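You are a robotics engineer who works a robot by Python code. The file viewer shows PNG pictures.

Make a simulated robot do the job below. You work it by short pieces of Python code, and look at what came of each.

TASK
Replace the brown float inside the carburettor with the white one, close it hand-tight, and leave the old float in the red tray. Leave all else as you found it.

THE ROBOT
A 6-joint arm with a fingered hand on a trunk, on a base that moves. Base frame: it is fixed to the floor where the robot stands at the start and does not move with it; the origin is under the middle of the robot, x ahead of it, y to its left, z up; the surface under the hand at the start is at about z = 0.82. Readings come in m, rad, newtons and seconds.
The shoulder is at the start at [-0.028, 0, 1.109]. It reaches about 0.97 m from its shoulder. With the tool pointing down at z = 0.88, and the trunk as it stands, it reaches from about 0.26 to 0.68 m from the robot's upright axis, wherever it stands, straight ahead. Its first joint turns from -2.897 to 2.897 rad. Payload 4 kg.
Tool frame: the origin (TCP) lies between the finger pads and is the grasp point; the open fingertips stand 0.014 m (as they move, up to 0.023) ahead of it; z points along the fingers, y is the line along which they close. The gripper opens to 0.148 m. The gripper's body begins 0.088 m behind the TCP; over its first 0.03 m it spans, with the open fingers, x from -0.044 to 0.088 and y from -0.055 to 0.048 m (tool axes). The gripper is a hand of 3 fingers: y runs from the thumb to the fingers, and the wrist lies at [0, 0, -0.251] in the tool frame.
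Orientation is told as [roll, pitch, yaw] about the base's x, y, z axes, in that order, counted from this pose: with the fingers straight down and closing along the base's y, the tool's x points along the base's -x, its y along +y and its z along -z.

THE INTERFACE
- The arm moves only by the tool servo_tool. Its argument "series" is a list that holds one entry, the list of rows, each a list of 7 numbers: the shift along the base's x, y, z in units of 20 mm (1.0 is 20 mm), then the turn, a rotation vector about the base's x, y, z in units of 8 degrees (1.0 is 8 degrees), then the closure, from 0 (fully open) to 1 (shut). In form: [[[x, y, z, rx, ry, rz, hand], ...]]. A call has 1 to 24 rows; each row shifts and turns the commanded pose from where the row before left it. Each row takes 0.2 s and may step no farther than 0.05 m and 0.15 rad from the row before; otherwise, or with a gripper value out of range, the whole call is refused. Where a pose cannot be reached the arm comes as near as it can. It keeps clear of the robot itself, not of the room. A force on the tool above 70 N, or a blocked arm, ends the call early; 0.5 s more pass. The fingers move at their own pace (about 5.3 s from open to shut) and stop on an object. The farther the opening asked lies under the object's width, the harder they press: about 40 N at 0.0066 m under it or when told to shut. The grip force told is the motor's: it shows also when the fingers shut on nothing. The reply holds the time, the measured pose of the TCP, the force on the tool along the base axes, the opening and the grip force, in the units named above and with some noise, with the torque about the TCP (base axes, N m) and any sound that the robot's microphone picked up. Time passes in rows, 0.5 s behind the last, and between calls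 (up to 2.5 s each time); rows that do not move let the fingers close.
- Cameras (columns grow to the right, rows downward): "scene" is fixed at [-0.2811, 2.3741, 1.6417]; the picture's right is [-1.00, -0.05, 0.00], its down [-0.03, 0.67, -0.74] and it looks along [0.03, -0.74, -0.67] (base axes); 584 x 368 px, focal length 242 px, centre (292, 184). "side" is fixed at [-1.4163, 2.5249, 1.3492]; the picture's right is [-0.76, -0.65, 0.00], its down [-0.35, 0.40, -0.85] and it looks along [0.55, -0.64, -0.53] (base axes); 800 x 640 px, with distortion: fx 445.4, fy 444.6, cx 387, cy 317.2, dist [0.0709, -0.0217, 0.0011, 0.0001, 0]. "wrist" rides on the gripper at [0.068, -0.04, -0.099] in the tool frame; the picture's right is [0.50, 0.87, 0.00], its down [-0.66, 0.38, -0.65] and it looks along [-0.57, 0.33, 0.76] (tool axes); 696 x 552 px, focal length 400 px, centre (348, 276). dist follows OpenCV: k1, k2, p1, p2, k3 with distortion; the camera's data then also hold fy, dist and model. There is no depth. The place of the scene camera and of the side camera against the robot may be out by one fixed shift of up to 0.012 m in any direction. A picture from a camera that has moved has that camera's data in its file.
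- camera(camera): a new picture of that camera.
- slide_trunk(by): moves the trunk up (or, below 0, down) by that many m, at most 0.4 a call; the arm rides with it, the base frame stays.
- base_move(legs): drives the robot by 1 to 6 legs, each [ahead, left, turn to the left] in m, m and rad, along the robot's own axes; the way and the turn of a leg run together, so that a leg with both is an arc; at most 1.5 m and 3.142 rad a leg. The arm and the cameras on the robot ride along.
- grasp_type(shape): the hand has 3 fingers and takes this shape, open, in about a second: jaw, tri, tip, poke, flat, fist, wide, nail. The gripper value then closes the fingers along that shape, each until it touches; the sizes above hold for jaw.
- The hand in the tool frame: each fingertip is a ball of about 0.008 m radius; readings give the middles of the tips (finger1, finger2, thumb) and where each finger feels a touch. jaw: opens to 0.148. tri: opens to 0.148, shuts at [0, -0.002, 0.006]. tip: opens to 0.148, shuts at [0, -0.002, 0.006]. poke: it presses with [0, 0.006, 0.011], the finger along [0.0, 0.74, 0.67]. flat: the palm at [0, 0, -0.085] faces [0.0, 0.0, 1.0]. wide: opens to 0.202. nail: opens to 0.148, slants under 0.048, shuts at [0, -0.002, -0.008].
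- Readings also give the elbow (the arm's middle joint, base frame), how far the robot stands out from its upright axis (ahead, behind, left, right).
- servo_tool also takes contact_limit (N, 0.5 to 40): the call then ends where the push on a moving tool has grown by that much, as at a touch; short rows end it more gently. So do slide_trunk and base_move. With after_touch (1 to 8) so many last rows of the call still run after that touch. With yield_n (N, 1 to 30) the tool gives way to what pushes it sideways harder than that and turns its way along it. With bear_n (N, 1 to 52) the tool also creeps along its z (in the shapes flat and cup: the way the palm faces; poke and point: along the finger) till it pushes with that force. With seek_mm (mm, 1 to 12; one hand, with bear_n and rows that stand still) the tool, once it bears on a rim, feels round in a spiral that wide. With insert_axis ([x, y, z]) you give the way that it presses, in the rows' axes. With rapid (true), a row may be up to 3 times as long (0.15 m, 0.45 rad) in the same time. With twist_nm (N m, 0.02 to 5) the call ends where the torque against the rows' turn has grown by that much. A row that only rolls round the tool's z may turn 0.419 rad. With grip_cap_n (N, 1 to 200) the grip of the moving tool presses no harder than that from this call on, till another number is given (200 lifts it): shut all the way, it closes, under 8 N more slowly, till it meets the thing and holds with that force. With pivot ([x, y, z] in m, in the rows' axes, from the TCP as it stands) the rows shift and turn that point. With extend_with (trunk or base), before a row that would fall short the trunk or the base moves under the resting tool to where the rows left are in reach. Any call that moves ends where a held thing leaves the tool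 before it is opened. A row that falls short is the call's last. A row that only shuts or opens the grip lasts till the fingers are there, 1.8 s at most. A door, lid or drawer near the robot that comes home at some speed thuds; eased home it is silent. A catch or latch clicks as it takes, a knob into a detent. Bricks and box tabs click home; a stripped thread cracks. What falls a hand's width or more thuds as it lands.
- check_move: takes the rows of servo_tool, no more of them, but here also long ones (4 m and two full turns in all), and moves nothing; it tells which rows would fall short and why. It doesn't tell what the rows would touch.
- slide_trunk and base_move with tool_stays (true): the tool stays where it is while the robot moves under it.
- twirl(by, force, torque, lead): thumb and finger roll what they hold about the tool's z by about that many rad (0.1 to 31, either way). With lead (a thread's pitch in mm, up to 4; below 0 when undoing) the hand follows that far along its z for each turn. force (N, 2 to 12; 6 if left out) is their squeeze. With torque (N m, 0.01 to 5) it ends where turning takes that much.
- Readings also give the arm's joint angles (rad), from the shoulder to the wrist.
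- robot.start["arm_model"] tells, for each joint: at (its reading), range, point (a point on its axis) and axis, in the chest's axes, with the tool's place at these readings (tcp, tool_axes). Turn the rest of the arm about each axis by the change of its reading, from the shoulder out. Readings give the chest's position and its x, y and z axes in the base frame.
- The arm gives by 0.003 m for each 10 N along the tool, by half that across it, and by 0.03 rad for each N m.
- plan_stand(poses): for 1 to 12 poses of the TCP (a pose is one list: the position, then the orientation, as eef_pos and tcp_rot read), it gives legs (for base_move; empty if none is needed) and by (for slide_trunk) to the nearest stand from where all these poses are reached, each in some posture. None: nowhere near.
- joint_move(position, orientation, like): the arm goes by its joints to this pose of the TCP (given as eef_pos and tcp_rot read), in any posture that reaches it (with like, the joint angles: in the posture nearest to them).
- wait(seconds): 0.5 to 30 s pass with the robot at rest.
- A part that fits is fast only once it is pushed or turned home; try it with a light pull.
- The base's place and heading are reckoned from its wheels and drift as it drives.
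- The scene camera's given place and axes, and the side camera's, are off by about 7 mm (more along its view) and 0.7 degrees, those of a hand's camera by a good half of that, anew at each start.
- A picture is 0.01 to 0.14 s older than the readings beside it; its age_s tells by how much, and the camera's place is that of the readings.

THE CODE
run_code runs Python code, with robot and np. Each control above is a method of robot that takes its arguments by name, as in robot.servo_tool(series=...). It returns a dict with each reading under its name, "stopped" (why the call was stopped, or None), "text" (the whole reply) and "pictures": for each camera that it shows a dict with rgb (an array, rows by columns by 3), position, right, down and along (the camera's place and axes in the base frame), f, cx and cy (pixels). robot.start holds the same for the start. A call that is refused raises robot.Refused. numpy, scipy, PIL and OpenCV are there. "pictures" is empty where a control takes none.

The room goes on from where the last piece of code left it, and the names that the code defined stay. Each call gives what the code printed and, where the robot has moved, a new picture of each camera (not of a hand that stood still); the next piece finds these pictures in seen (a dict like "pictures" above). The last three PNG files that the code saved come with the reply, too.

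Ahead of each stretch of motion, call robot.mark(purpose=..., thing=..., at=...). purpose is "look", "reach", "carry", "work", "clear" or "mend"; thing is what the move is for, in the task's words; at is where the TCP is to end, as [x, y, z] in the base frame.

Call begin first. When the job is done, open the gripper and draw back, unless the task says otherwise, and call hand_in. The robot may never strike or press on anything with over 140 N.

Request:
begin()

```text
The code runs in /workdir/runs/start0.
t: 0.0
eef_pos: [0.4448, -0.1202, 1.1036]
tcp_rot: [0.001, -0.001, 0.0]
wrist_force: [0.6, 0.5, -0.1]
wrist_torque: [-0.01, 0.02, 0.0]
grip_width: 0.148
finger_force: 0.1
shape: jaw
fingertips: [[0.0702, 0.0412, 0.0058], [-0.0709, 0.0403, 0.0054], [-0.0001, -0.0824, 0.0064]]
joint angles: [0.269, 0.183, 0.0, 1.642, 0.042, 1.176, -1.854]
elbow: [0.1236, -0.026, 1.4504]
trunk travel left (down, up): [-0.26, 0.056]
robot x, y, heading: [-0.0006, -0.0016, -0.002]
stands out: [0.528, 0.287, 0.361, 0.26]
chest position: [-0.0585, -0.0003, 1.1142]
chest axes: [[0.9893, 0.0, -0.1462], [0.0, 1.0, 0.0], [0.1462, 0.0, 0.9893]]
at 0 s; pictures: scene, wrist, side
```

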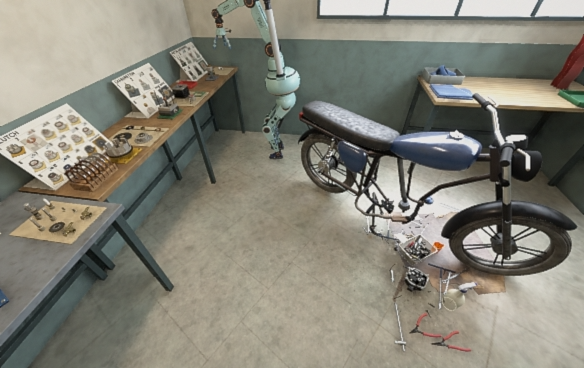

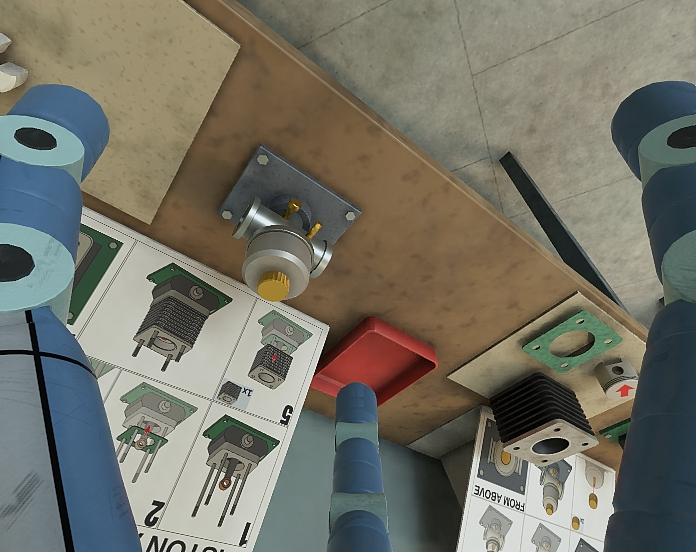

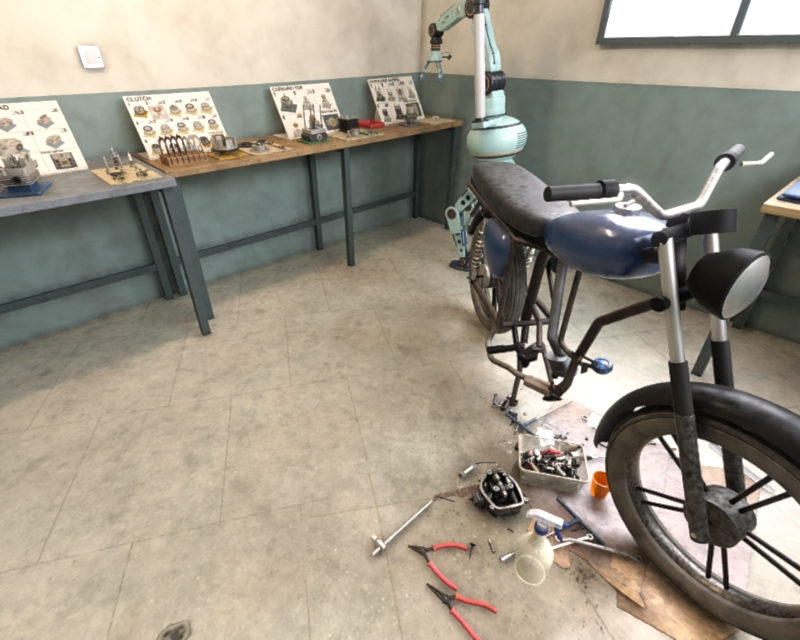

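```python
from PIL import Image
import cv2
print(robot.start.keys())
for k,v in robot.start.items():
    if k not in('pictures',): print(k, v)
P=robot.start['pictures']
for k,p in P.items():
    print(k,{a:b for a,b in p.items() if a!='rgb'})
def crop(p,box,s,name):
    im=Image.fromarray(p['rgb']).crop(box)
    im=im.resize((int(im.width*s),int(im.height*s)),Image.BICUBIC); im.save(name)
crop(P['side'],(250,50,480,180),6,'a.png')
crop(P['scene'],(90,10,290,150),7,'b.png')
Image.fromarray(P['wrist']['rgb']).rotate(180).resize((1392,1104),Image.BICUBIC).save('c.png')
```

```text
dict_keys(['stopped', 'text', 't', 'eef_pos', 'tcp_rot', 'wrist_force', 'wrist_torque', 'grip_width', 'finger_force', 'shape', 'fingertips', 'joint angles', 'elbow', 'trunk travel left (down, up)', 'robot x, y, heading', 'stands out', 'chest position', 'chest axes', 'pictures', 'arm_model'])
stopped None
text t: 0.0
eef_pos: [0.4448, -0.1202, 1.1036]
tcp_rot: [0.001, -0.001, 0.0]
wrist_force: [0.6, 0.5, -0.1]
wrist_torque: [-0.01, 0.02, 0.0]
grip_width: 0.148
finger_force: 0.1
shape: jaw
fingertips: [[0.0702, 0.0412, 0.0058], [-0.0709, 0.0403, 0.0054], [-0.0001, -0.0824, 0.0064]]
joint angles: [0.269, 0.183, 0.0, 1.642, 0.042, 1.176, -1.854]
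elbow: [0.1236, -0.026, 1.4504]
trunk travel left (down, up): [-0.26, 0.056]
robot x, y, heading: [-0.0006, -0.0016, -0.002]
stands out: [0.528, 0.287, 0.361, 0.26]
chest position: [-0.0585, -0.0003, 1.1142]
chest axes: [[0.9893, 0.0, -0.1462], [0.0, 1.0, 0.0], [0.1462, 0.0, 0.9893]]
t 0.0
eef_pos [0.4448, -0.1202, 1.1036]
tcp_rot [0.001, -0.001, 0.0]
wrist_force [0.6, 0.5, -0.1]
wrist_torque [-0.01, 0.02, 0.0]
grip_width 0.148
finger_force 0.1
shape jaw
fingertips [[0.0702, 0.0412, 0.0058], [-0.0709, 0.0403, 0.0054], [-0.0001, -0.0824, 0.0064]]
joint angles [0.269, 0.183, 0.0, 1.642, 0.042, 1.176, -1.854]
elbow [0.1236, -0.026, 1.4504]
trunk travel left (down, up) [-0.26, 0.056]
robot x, y, heading [-0.0006, -0.0016, -0.002]
stands out [0.528, 0.287, 0.361, 0.26]
chest position [-0.0585, -0.0003, 1.1142]
chest axes [[0.9893, 0.0, -0.1462], [0.0, 1.0, 0.0], [0.1462, 0.0, 0.9893]]
arm_model {'at': [0.26878, 0.18274, 0.0, 1.64201, 0.04206, 1.17548, -1.85319], 'range': [[-2.86234, 2.86234], [-1.46608, 2.05949], [0.0, 0.0], [0.03491, 2.56563], [-2.86234, 2.86234], [-2.00713, 2.00713], [-3.00197, 3.00197]], 'point': [[0.03, 0.0, -0.1675], [0.03, 0.0, 0.0], [0.0497, -0.0054, 0.1104], [0.1316, -0.028, 0.3613], [0.2441, -0.059, 0.3703], [0.4634, -0.1194, 0.3112], [0.4736, -0.1194, 0.242]], 'axis': [[0.0, 0.0, -1.0], [0.2656, 0.9641, 0.0], [0.0, 0.0, 0.0], [0.2656, 0.9641, 0.0], [0.9332, -0.2571, -0.2513], [0.2756, 0.9604, 0.0407], [0.1462, 0.0, -0.9892]], 'slides': [False, False, False, False, False, False, False], 'tcp': [0.5, -0.1194, 0.0632], 'tool_axes': [[-0.9892, 0.0, -0.1462], [0.0, 1.0, 0.0], [0.1462, 0.0, -0.9892]]}
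scene {'position': array([-0.2811,  2.3741,  1.6417]), 'right': array([-0.9989, -0.0469,  0.    ]), 'down': array([-0.0316,  0.6727, -0.7393]), 'along': array([ 0.0347, -0.7384, -0.6734]), 'f': 241.7, 'cx': 292.0, 'cy': 184.0, 'age_s': 0.109}
wrist {'position': array([ 0.3761, -0.1587,  1.2028]), 'right': array([-5.005e-01,  8.657e-01,  4.000e-04]), 'down': array([0.6548, 0.3783, 0.6543]), 'along': array([ 0.5664,  0.3277, -0.7562]), 'f': 399.5, 'cx': 348.0, 'cy': 276.0, 'age_s': 0.107}
side {'position': array([-1.4163,  2.5249,  1.3492]), 'right': array([-0.7581, -0.6521,  0.    ]), 'down': array([-0.3464,  0.4027, -0.8473]), 'along': array([ 0.5525, -0.6423, -0.5312]), 'f': 445.4, 'cx': 387.0, 'cy': 317.2, 'fy': 444.6, 'dist': array([ 0.0709, -0.0217,  0.0011,  0.0001,  0.    ]), 'model': 'radial', 'age_s': 0.117}
at 0 s; pictures: a.png, b.png, c.png
```

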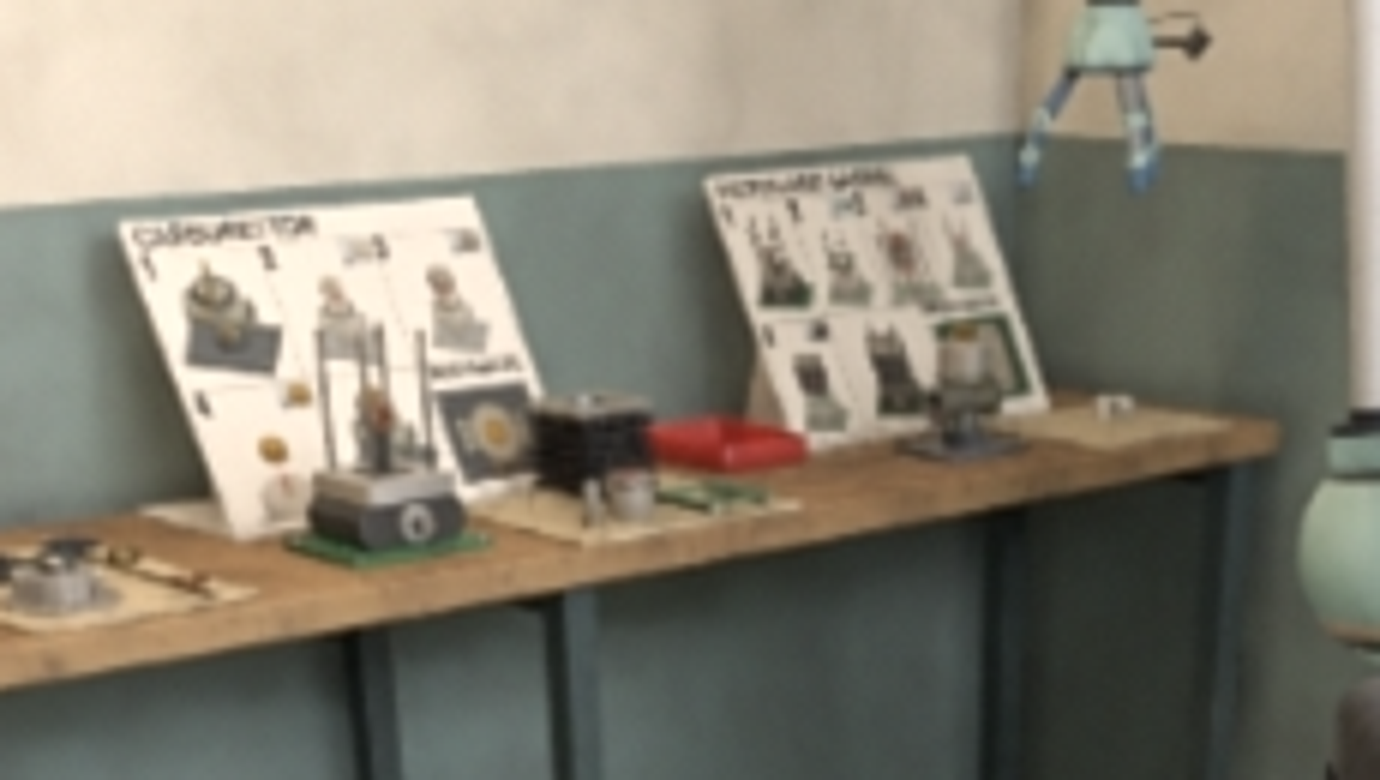

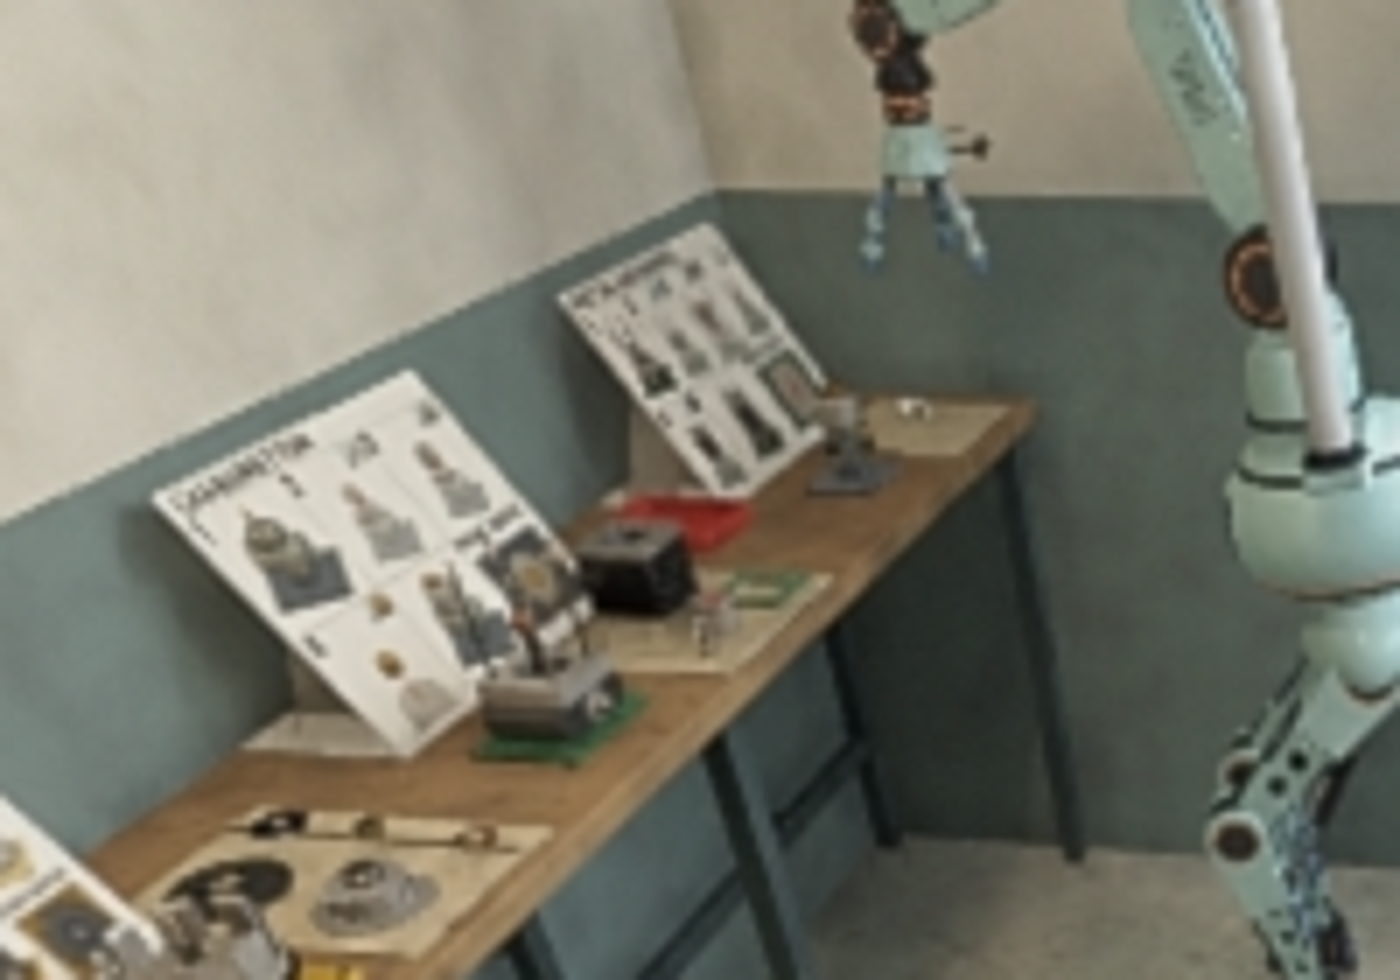

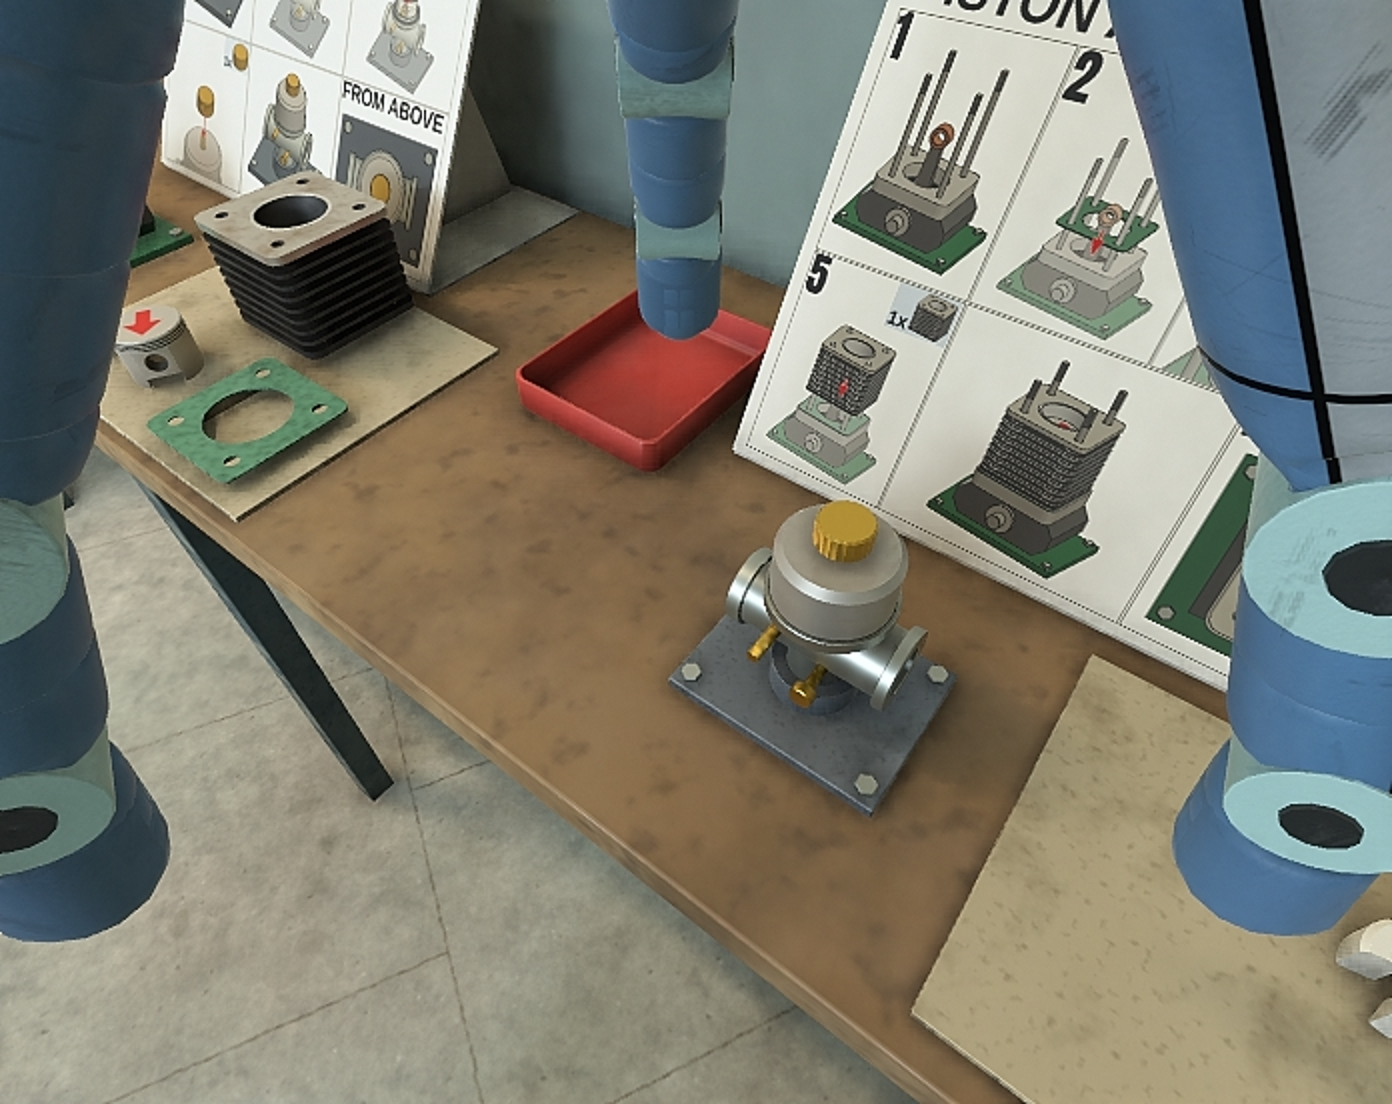

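```python
def ray(p,u,v):
    if 'dist' in p:
        K=np.array([[p['f'],0,p['cx']],[0,p['fy'],p['cy']],[0,0,1]])
        x,y=cv2.undistortPoints(np.array([[[u,v]]],float),K,p['dist'])[0,0]
    else:
        x=(u-p['cx'])/p['f'];y=(v-p['cy'])/p['f']
    d=p['along']+x*p['right']+y*p['down'];return d/np.linalg.norm(d)
def onz(p,u,v,z):
    d=ray(p,u,v);return p['position']+d*(z-p['position'][2])/d[2]
def proj(p,X):
    d=np.asarray(X,float)-p['position'];z=d@p['along']
    x=d@p['right']/z;y=d@p['down']/z
    if 'dist' in p:
        k1,k2,p1,p2,k3=p['dist'];r2=x*x+y*y;s=1+k1*r2+k2*r2*r2
        x,y=x*s+2*p1*x*y+p2*(r2+2*x*x),y*s+p1*(r2+2*y*y)+2*p2*x*y
    return np.stack([p['cx']+p['f']*x,p['cy']+p.get('fy',p['f'])*y],-1)
def tri(obs):
    A=np.zeros((3,3));b=np.zeros(3)
    for p,u,v in obs:
        d=ray(p,u,v);M=np.eye(3)-np.outer(d,d);A+=M;b+=M@p['position']
    X=np.linalg.solve(A,b)
    return X,[np.round(proj(p,X)-[u,v],1) for p,u,v in obs]
def avg(cam,n=8):
    ps=[robot.camera(camera=cam)['pictures'][cam] for i in range(n)]
    q=dict(ps[0]);q['rgb']=np.mean([p['rgb'].astype(float) for p in ps],0).round().astype(np.uint8)
    for k in('position','right','down','along'): q[k]=np.mean([p[k] for p in ps],0)
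    return q
np.set_printoptions(precision=4,suppress=True)
W0=avg('wrist',4);S0=avg('side',4);C0=avg('scene',4)
w=W0
def r(u,v): return 696-u/2,552-v/2
for n,(u,v) in dict(plateFL=(668,680),plateFR=(872,810),plateBR=(957,680),matFL=(912,1015),matBL=(1090,656),board=(735,452),board2=(1228,688),edge1=(300,600),edge2=(950,1080),mat2=(498,350),mat2b=(238,520)).items():
    print(n,onz(w,*r(u,v),0.823))
for n,(u,v) in dict(trayFL=(518,372),trayFR=(655,445),trayB=(770,330)).items():
    print(n,onz(w,*r(u,v),0.85))
for z in(0.92,0.93,0.94,0.95,0.96): print(z,onz(w,*r(846,521),z))
print(tri([(w,*r(846,521)),(S0,250+965/6,50+325/6)]))
print(tri([(w,*r(1390,985)),(S0,250+1115/6,50+405/6)]),onz(w,*r(1390,985),.835))
crop(w,(440,390,640,552),6,'a.png');Image.open('a.png').rotate(180).save('a.png')
crop(w,(200,130,380,320),6,'b.png');Image.open('b.png').rotate(180).save('b.png')
crop(C0,(105,55,185,125),14,'c.png')
```

```text
plateFL [ 0.5719 -0.0275  0.823 ]
plateFR [ 0.5587 -0.1529  0.823 ]
plateBR [ 0.6517 -0.1656  0.823 ]
matFL [ 0.4839 -0.2007  0.823 ]
matBL [ 0.7046 -0.2257  0.823 ]
board [0.755  0.0287 0.823 ]
board2 [ 0.721  -0.2957  0.823 ]
edge1 [0.5093 0.1918 0.823 ]
edge2 [ 0.4697 -0.2218  0.823 ]
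mat2 [0.767  0.2514 0.823 ]
mat2b [0.5352 0.278  0.823 ]
trayFL [0.7253 0.1924 0.85  ]
trayFR [0.7077 0.0644 0.85  ]
trayB [0.8642 0.0579 0.85  ]
0.92 [ 0.6414 -0.0891  0.92  ]
0.93 [ 0.6321 -0.0916  0.93  ]
0.94 [ 0.6227 -0.094   0.94  ]
0.95 [ 0.6133 -0.0965  0.95  ]
0.96 [ 0.6039 -0.099   0.96  ]
(array([ 0.6201, -0.0933,  0.9511]), [array([0.1, 7.1]), array([0.7, 0.7])])
(array([ 0.5909, -0.3566,  0.8467]), [array([ 5.2, 11.7]), array([1.1, 0.2])]) [ 0.59  -0.367  0.835]
at 0 s; pictures: a.png, b.png, c.png
```

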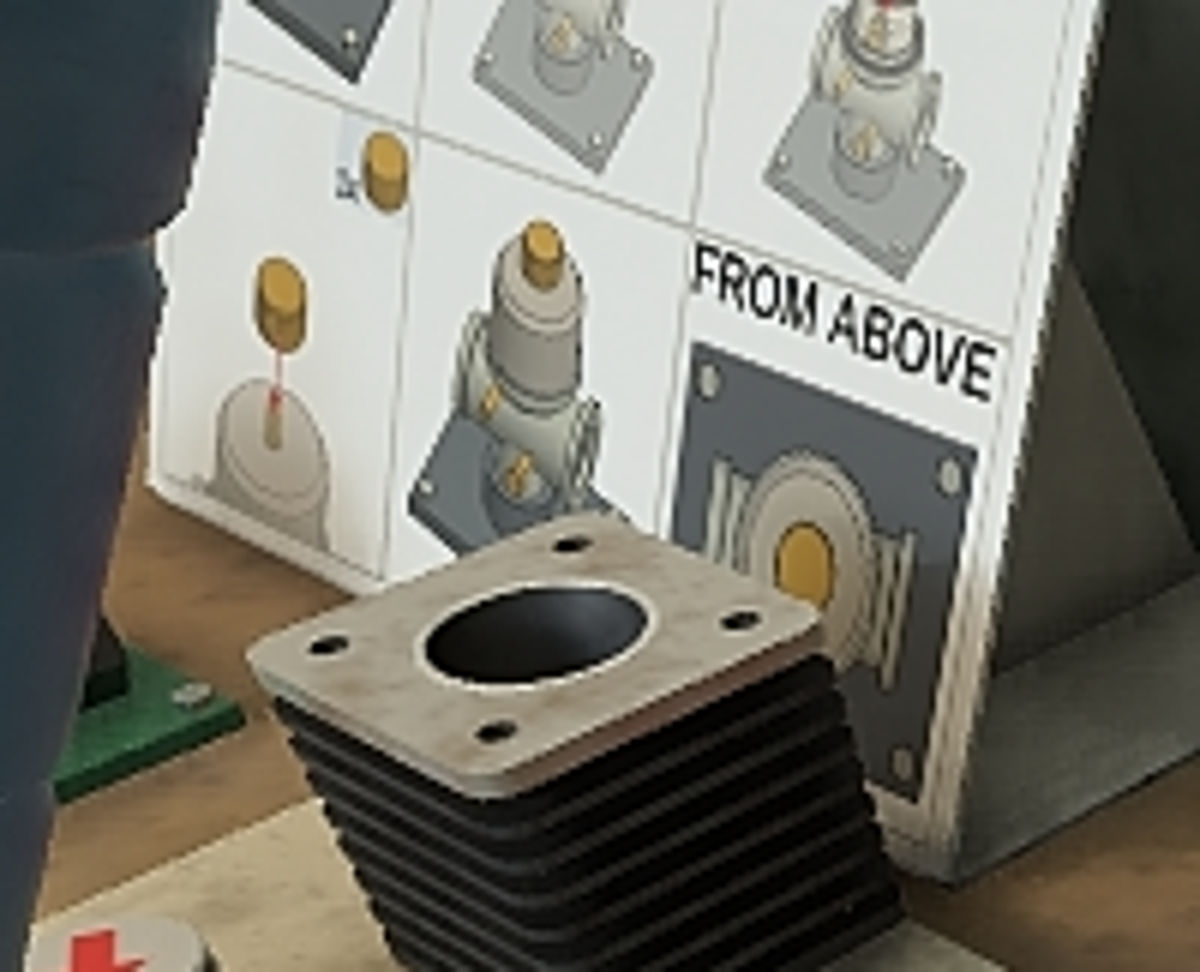

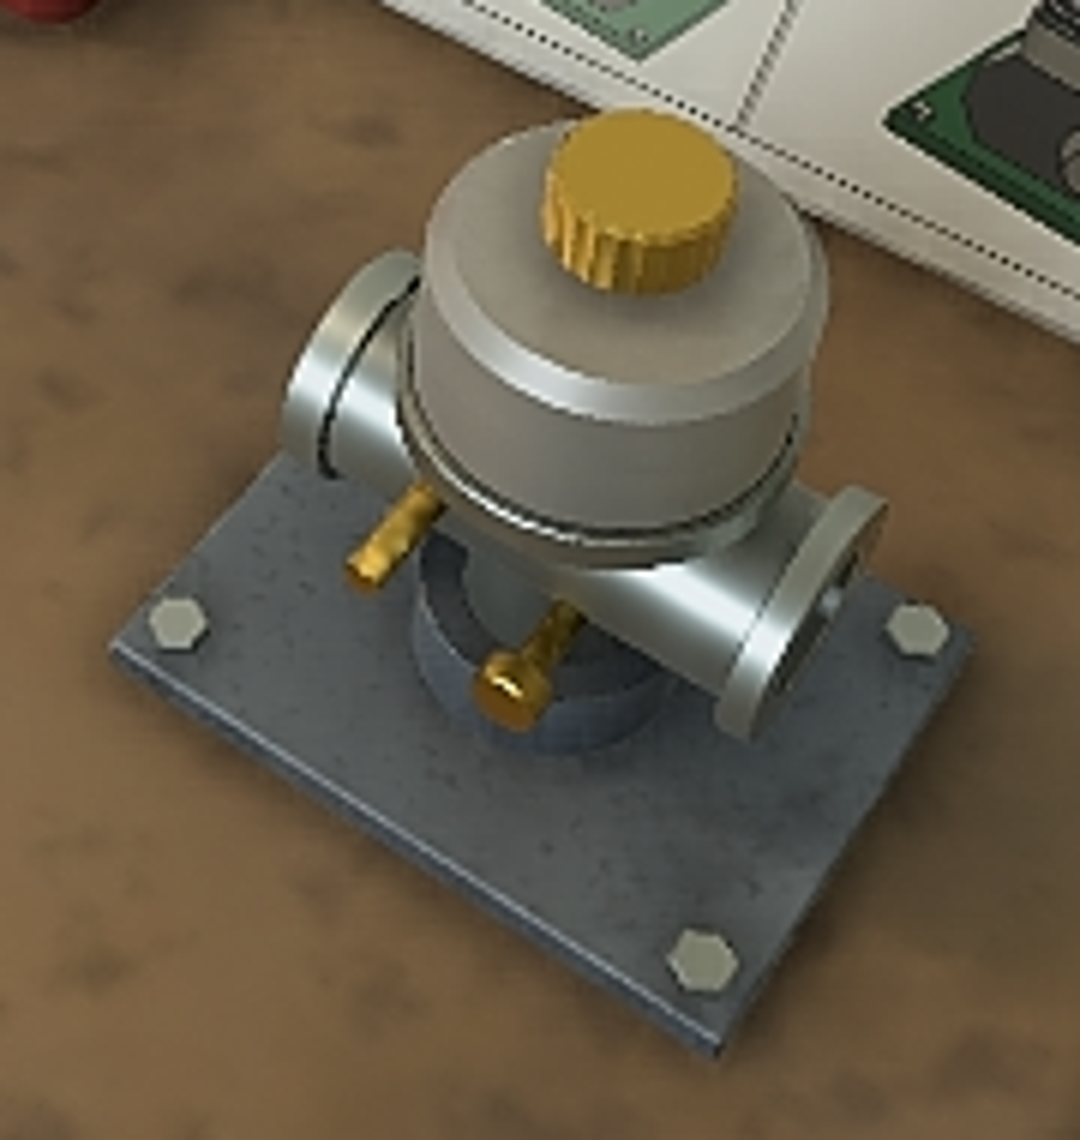

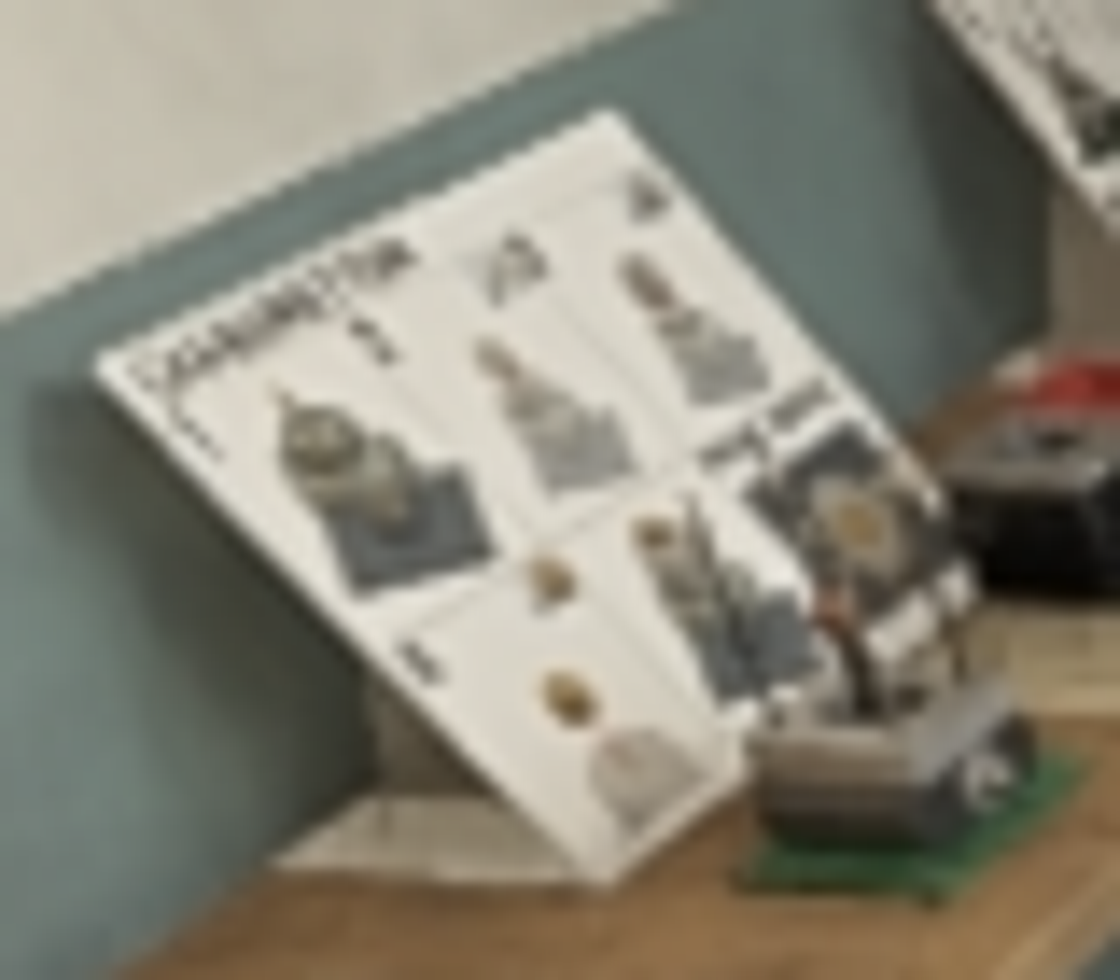

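```python
poses=[[0.615,-0.096,0.94,0,0,0],[0.615,-0.096,1.05,0,0,0],[0.59,-0.38,0.835,0,0,0],[0.59,-0.38,1.0,0,0,0],[0.77,0.125,0.84,0,0,0],[0.77,0.125,0.98,0,0,0]]
print(robot.plan_stand(poses=poses)['text'])
for p in poses: print(p,robot.plan_stand(poses=[p])['text'])
crop(S0,(410,0,560,290),4,'a.png')
crop(C0,(190,0,330,180),6,'b.png')
for n,o in dict(knee=[(S0,447,213),(C0,264,127)],foot=[(S0,462,265),(C0,276,156)],boardTL=[(S0,250+703/6,50+178/6),(C0,90+557/7,10+293/7)],boardTR=[(S0,250+967/6,50+155/6),(C0,90+708/7,10+224/7)]).items(): print(n,tri(o))
```

```text
legs: [[0.3, 0.0, 0.0]]
by: 0.0
[0.615, -0.096, 0.94, 0, 0, 0] legs: [[0.075, 0.0, 0.0]]
by: 0.0
[0.615, -0.096, 1.05, 0, 0, 0] legs: [[0.15, 0.0, 0.0]]
by: 0.0
[0.59, -0.38, 0.835, 0, 0, 0] legs: [[0.15, -0.075, 0.0]]
by: 0.0
[0.59, -0.38, 1.0, 0, 0, 0] legs: [[0.15, -0.075, 0.0]]
by: 0.0
[0.77, 0.125, 0.84, 0, 0, 0] legs: [[0.225, 0.075, 0.0]]
by: 0.0
[0.77, 0.125, 0.98, 0, 0, 0] legs: [[0.3, 0.0, 0.0]]
by: 0.0
knee (array([0.1143, 0.1497, 0.392 ]), [array([ 0.4, -0.6]), array([-0.1,  0.4])])
foot (array([0.0035, 0.1083, 0.0243]), [array([-1.6,  2. ]), array([ 0.5, -1.4])])
boardTL (array([0.9223, 0.0229, 1.0735]), [array([-1.2,  2.6]), array([ 0.3, -2.1])])
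boardTR (array([ 0.8756, -0.3916,  1.0703]), [array([-1.5,  3.3]), array([ 0.4, -2.5])])
at 0 s; pictures: scene, wrist, side, a.png, b.png
```

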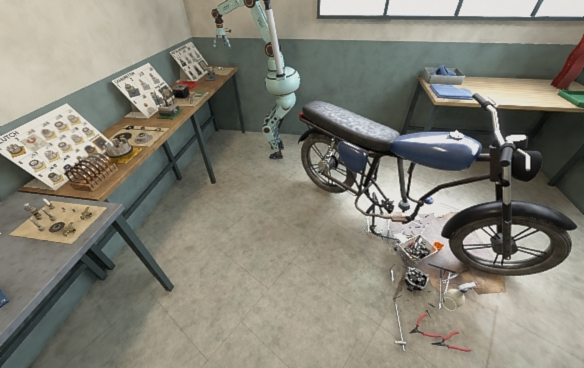

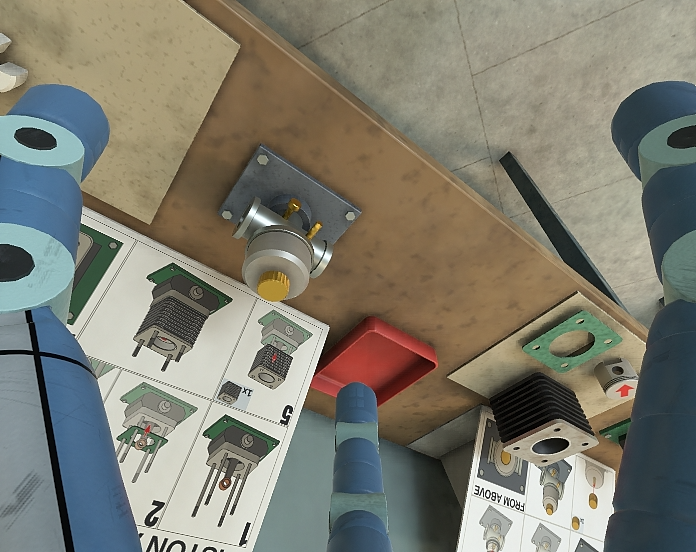

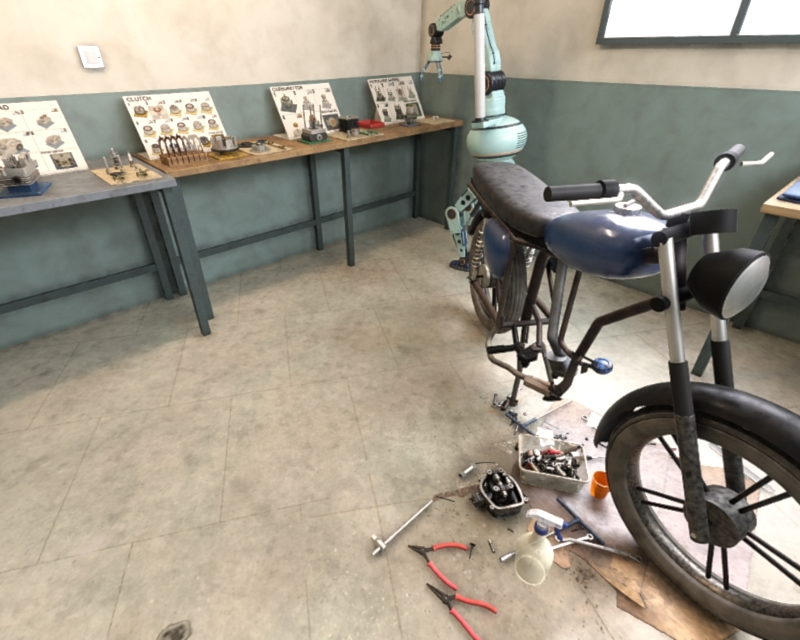

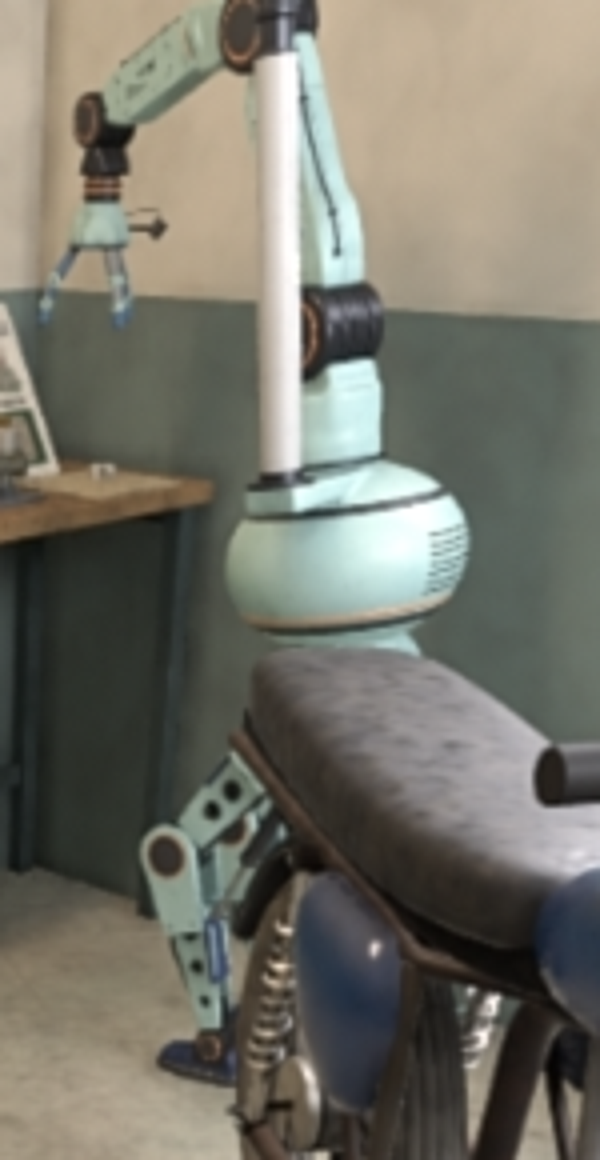

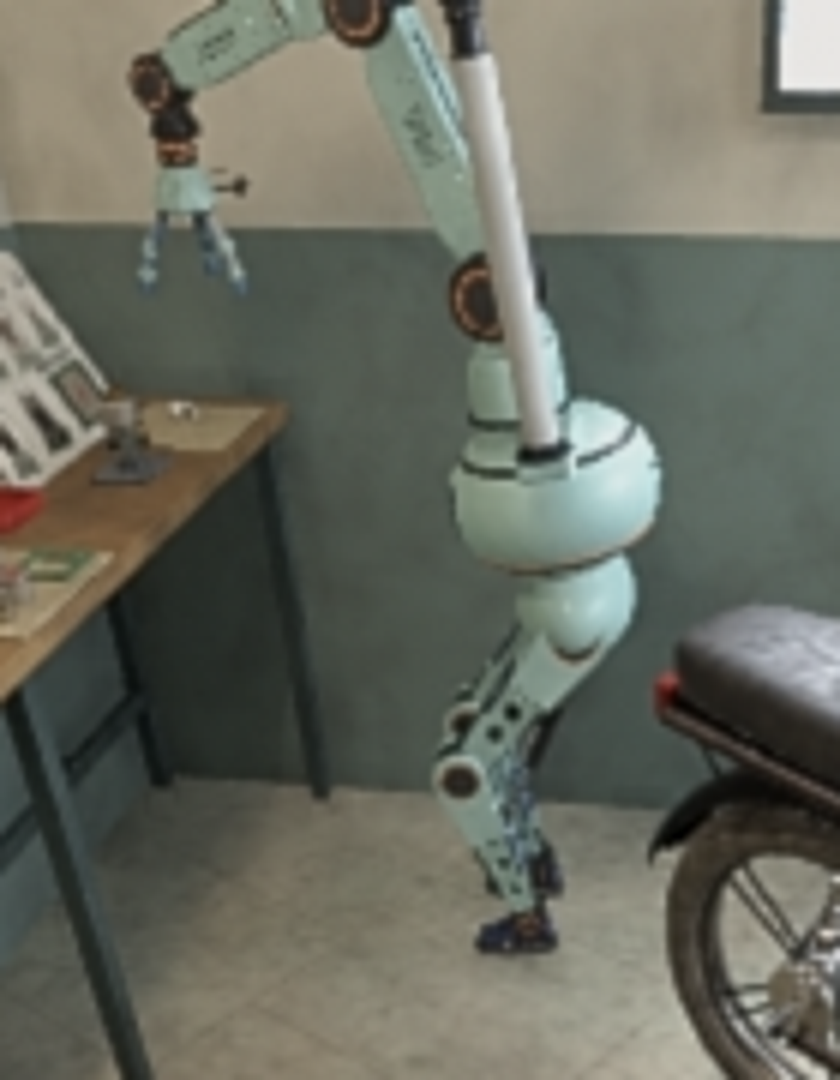

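```python
robot.mark(purpose="reach",thing="carburettor's brass nut",at=[0.615,-0.096,0.945])
R=robot.base_move(legs=[[0.18,0,0]]);print(R['text'])
R=robot.grasp_type(shape='tip');print(R['text'])
W1=avg('wrist',4)
```

```text
t: 1.9
eef_pos: [0.6308, -0.1202, 1.103]
tcp_rot: [0.001, -0.001, -0.002]
wrist_force: [0.6, 0.6, -0.3]
wrist_torque: [0.0, 0.01, -0.01]
grip_width: 0.148
finger_force: 0.0
shape: jaw
fingertips: [[0.0702, 0.0412, 0.0058], [-0.0709, 0.0403, 0.0054], [-0.0001, -0.0824, 0.0064]]
joint angles: [0.269, 0.183, 0.0, 1.642, 0.042, 1.176, -1.854]
elbow: [0.3081, -0.0262, 1.4514]
trunk travel left (down, up): [-0.26, 0.056]
robot x, y, heading: [0.1844, 0.0011, -0.008]
stands out: [0.529, 0.287, 0.361, 0.26]
chest position: [0.1276, 0.0006, 1.1129]
chest axes: [[0.9892, -0.0024, -0.1467], [0.0024, 1.0, 0.0], [0.1467, -0.0004, 0.9892]]
t: 2.8
eef_pos: [0.6307, -0.1201, 1.1032]
tcp_rot: [0.001, -0.001, -0.002]
wrist_force: [-0.5, -0.4, -0.3]
wrist_torque: [-0.02, 0.02, 0.01]
grip_width: 0.148
finger_force: 0.1
shape: tip
fingertips: [[0.0702, 0.0412, 0.0058], [-0.0709, 0.0403, 0.0054], [-0.0001, -0.0824, 0.0064]]
joint angles: [0.269, 0.183, 0.0, 1.642, 0.042, 1.176, -1.854]
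elbow: [0.3114, -0.0285, 1.452]
trunk travel left (down, up): [-0.26, 0.056]
robot x, y, heading: [0.1849, 0.0011, -0.008]
stands out: [0.528, 0.287, 0.361, 0.26]
chest position: [0.1275, 0.0006, 1.1128]
chest axes: [[0.9893, -0.0023, -0.1462], [0.0024, 1.0, 0.0], [0.1462, -0.0003, 0.9893]]
at 3 s; pictures: scene, wrist, side
```

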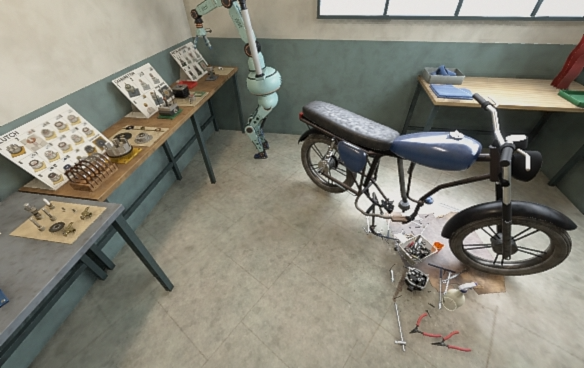

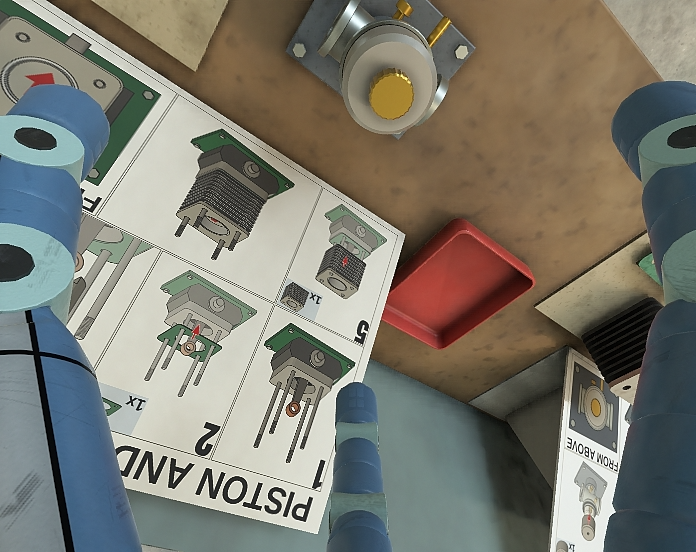

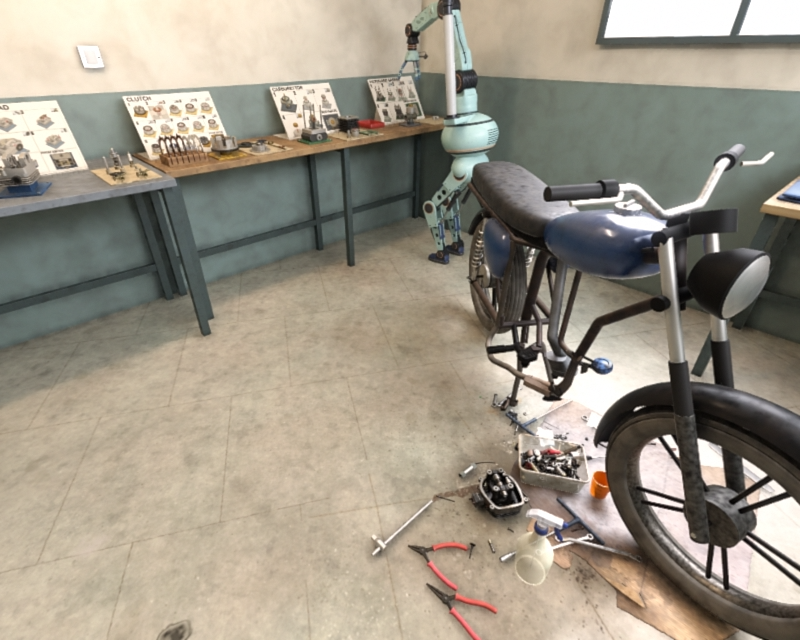

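```python
from PIL import ImageDraw
def view(p,box,s,name,pts=None,curves=None,grid=True):
    im=Image.fromarray(p['rgb']).crop(box);im=im.resize((int(im.width*s),int(im.height*s)),Image.BICUBIC)
    d=ImageDraw.Draw(im)
    if grid:
        st=10 if s>=5 else 20 if s>=3 else 50
        for u in range(-(-box[0]//st)*st,box[2],st):
            x=(u-box[0])*s;d.line([x,0,x,8],fill='cyan');d.text((x+2,8),str(u),fill='cyan')
        for v in range(-(-box[1]//st)*st,box[3],st):
            y=(v-box[1])*s;d.line([0,y,8,y],fill='cyan');d.text((10,y-5),str(v),fill='cyan')
    for X in (pts or []):
        u,v=(proj(p,X)-box[:2])*s;d.line([u-6,v,u+6,v],fill='red');d.line([u,v-6,u,v+6],fill='red')
    for c in (curves or []):
        for u,v in (proj(p,c)-box[:2])*s: d.ellipse([u-1,v-1,u+1,v+1],fill='red')
    im.save(name)
def circ(c,r,n=60):
    t=np.linspace(0,2*np.pi,n,endpoint=False);return np.array(c)+r*np.stack([np.cos(t),np.sin(t),0*t],1)
view(W0,(210,135,370,310),6,'a.png');view(W1,(275,0,485,150),6,'b.png')
print({k:v for k,v in W1.items() if k!='rgb'})
```

```text
{'position': array([ 0.5614, -0.1594,  1.2033]), 'right': array([-0.4973,  0.8676, -0.0009]), 'down': array([0.6562, 0.3769, 0.6537]), 'along': array([ 0.5674,  0.3245, -0.7568]), 'f': 399.5, 'cx': 348.0, 'cy': 276.0, 'age_s': 0.102}
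at 3 s; pictures: a.png, b.png
```

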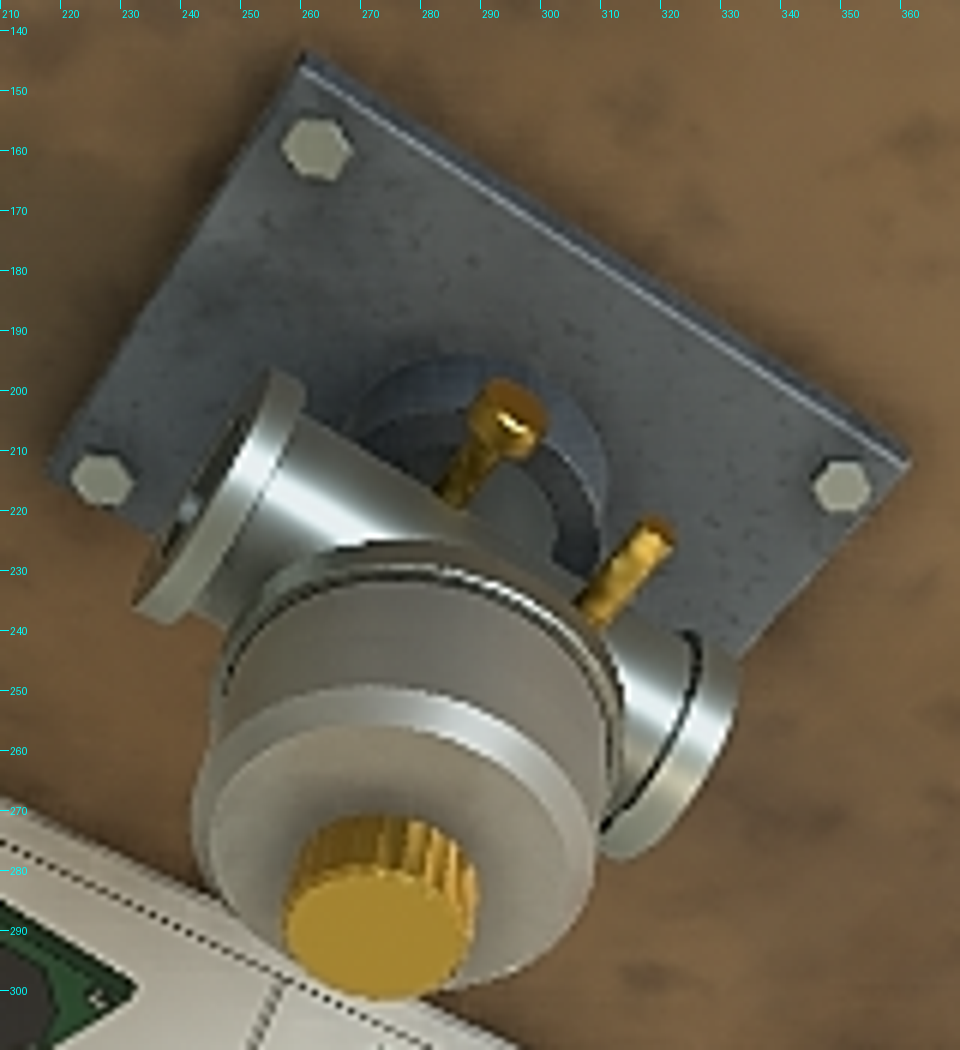

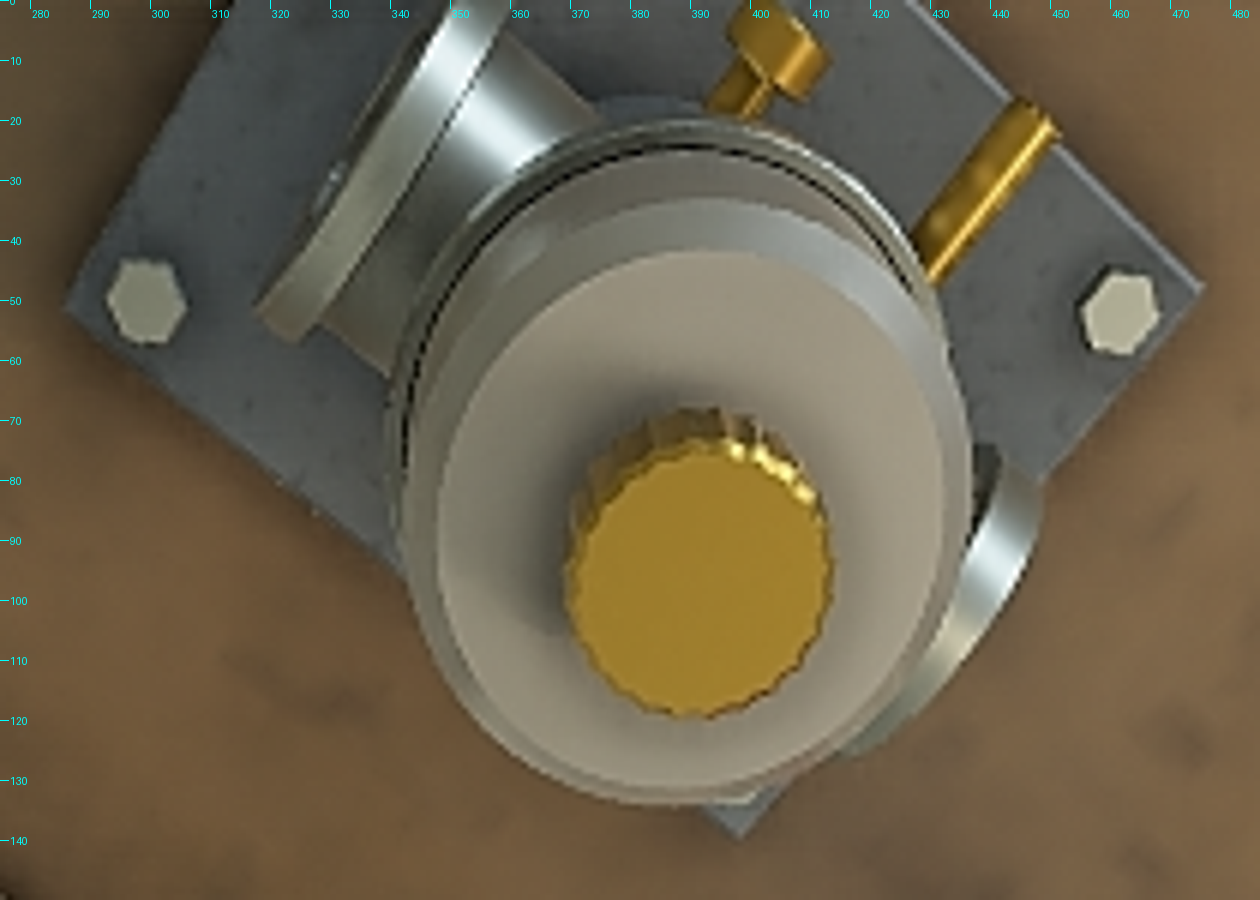

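```python
from scipy.optimize import least_squares
from scipy.spatial.transform import Rotation as Rot
def px(box,s,pts): return [(box[0]+x/s,box[1]+y/s) for x,y in pts]
A=lambda *pts:px((210,135),6,pts);B=lambda *pts:px((275,0),6,pts)
print('nut',tri([(W0,*A((379,935))[0]),(W1,*B((699,584))[0])]))
b1=tri([(W0,*A((102,479))[0]),(W1,*B((146,302))[0])]);b2=tri([(W0,*A((842,486))[0]),(W1,*B((1121,313))[0])])
print(b1,b2,(b1[0]+b2[0])/2)
def fitcirc(obs,x0,fix=None):
    def f(x):
        x=x.copy()
        for i,v in (fix or {}).items(): x[i]=v
        return [np.linalg.norm(onz(p,u,v,x[2])[:2]-x[:2])-x[3] for p,pts in obs for u,v in pts]
    s=least_squares(f,x0,x_scale=0.01);x=s.x
    for i,v in (fix or {}).items(): x[i]=v
    return x,np.std(s.fun)
print('nut top',fitcirc([(W0,A((284,930),(380,1000),(474,935),(380,871),(310,975),(450,978))),(W1,B((565,595),(690,719),(833,570),(705,450),(600,680),(795,670),(600,500)))],[.615,-.096,.95,.013]))
print('bowl top',fitcirc([(W0,A((209,830),(380,724),(566,870),(270,752),(500,770))),(W1,B((437,530),(700,249),(944,500),(680,788),(520,330),(870,320),(500,700)))],[.615,-.096,.94,.028]))
print('bowl shoulder',fitcirc([(W0,A((191,820),(390,684),(596,850),(270,712),(520,732))),(W1,B((408,520),(705,198),(971,490),(670,806),(880,265)))],[.615,-.096,.94,.028]))
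print('bowl foot',fitcirc([(W0,A((225,690),(400,575),(520,600),(600,690),(280,610))),(W1,B((405,440),(680,146),(500,222),(850,205),(430,330)))],[.615,-.096,.94,.028]))
print('tray',tri([(W0,*r(518,372)),(W1,535,277)]),tri([(W0,*r(655,445)),(W1,462,228)]))
for u,v in[(535,277),(462,228),(441,350),(383,312)]:print(onz(W1,u,v,.85))
print('board',tri([(W0,*r(735,452)),(W1,405,233)]))
```

```text
nut (array([ 0.6151, -0.0971,  0.9469]), [array([-1.1, -0.6]), array([1.5, 1. ])])
(array([ 0.6475, -0.1564,  0.8265]), [array([-0.9, -0.4]), array([1.1, 0.7])]) (array([ 0.5809, -0.0378,  0.8264]), [array([-0.5, -0.3]), array([0.6, 0.4])]) [ 0.6142 -0.0971  0.8265]
nut top (array([ 0.6154, -0.0972,  0.9471,  0.0134]), np.float64(0.0007857659742673894))
bowl top (array([ 0.6144, -0.0978,  0.9333,  0.0266]), np.float64(0.0006403330094339766))
bowl shoulder (array([ 0.6146, -0.0971,  0.928 ,  0.0303]), np.float64(0.0006396911506304906))
bowl foot (array([ 0.6148, -0.0967,  0.9012,  0.0316]), np.float64(0.0007134698407718381))
tray (array([0.7167, 0.1812, 0.8564]), [array([-1.8, -1.8]), array([2.4, 2.1])]) (array([0.7085, 0.0646, 0.8489]), [array([-0.3, -0.2]), array([0.3, 0.3])])
[0.7186 0.1827 0.85  ]
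[0.708  0.0633 0.85  ]
[0.8798 0.1719 0.85  ]
[0.8565 0.0605 0.85  ]
board (array([0.7597, 0.0308, 0.8182]), [array([-0.2, -0.1]), array([0.2, 0.1])])
at 3 s; pictures: none, as the robot has not moved
```

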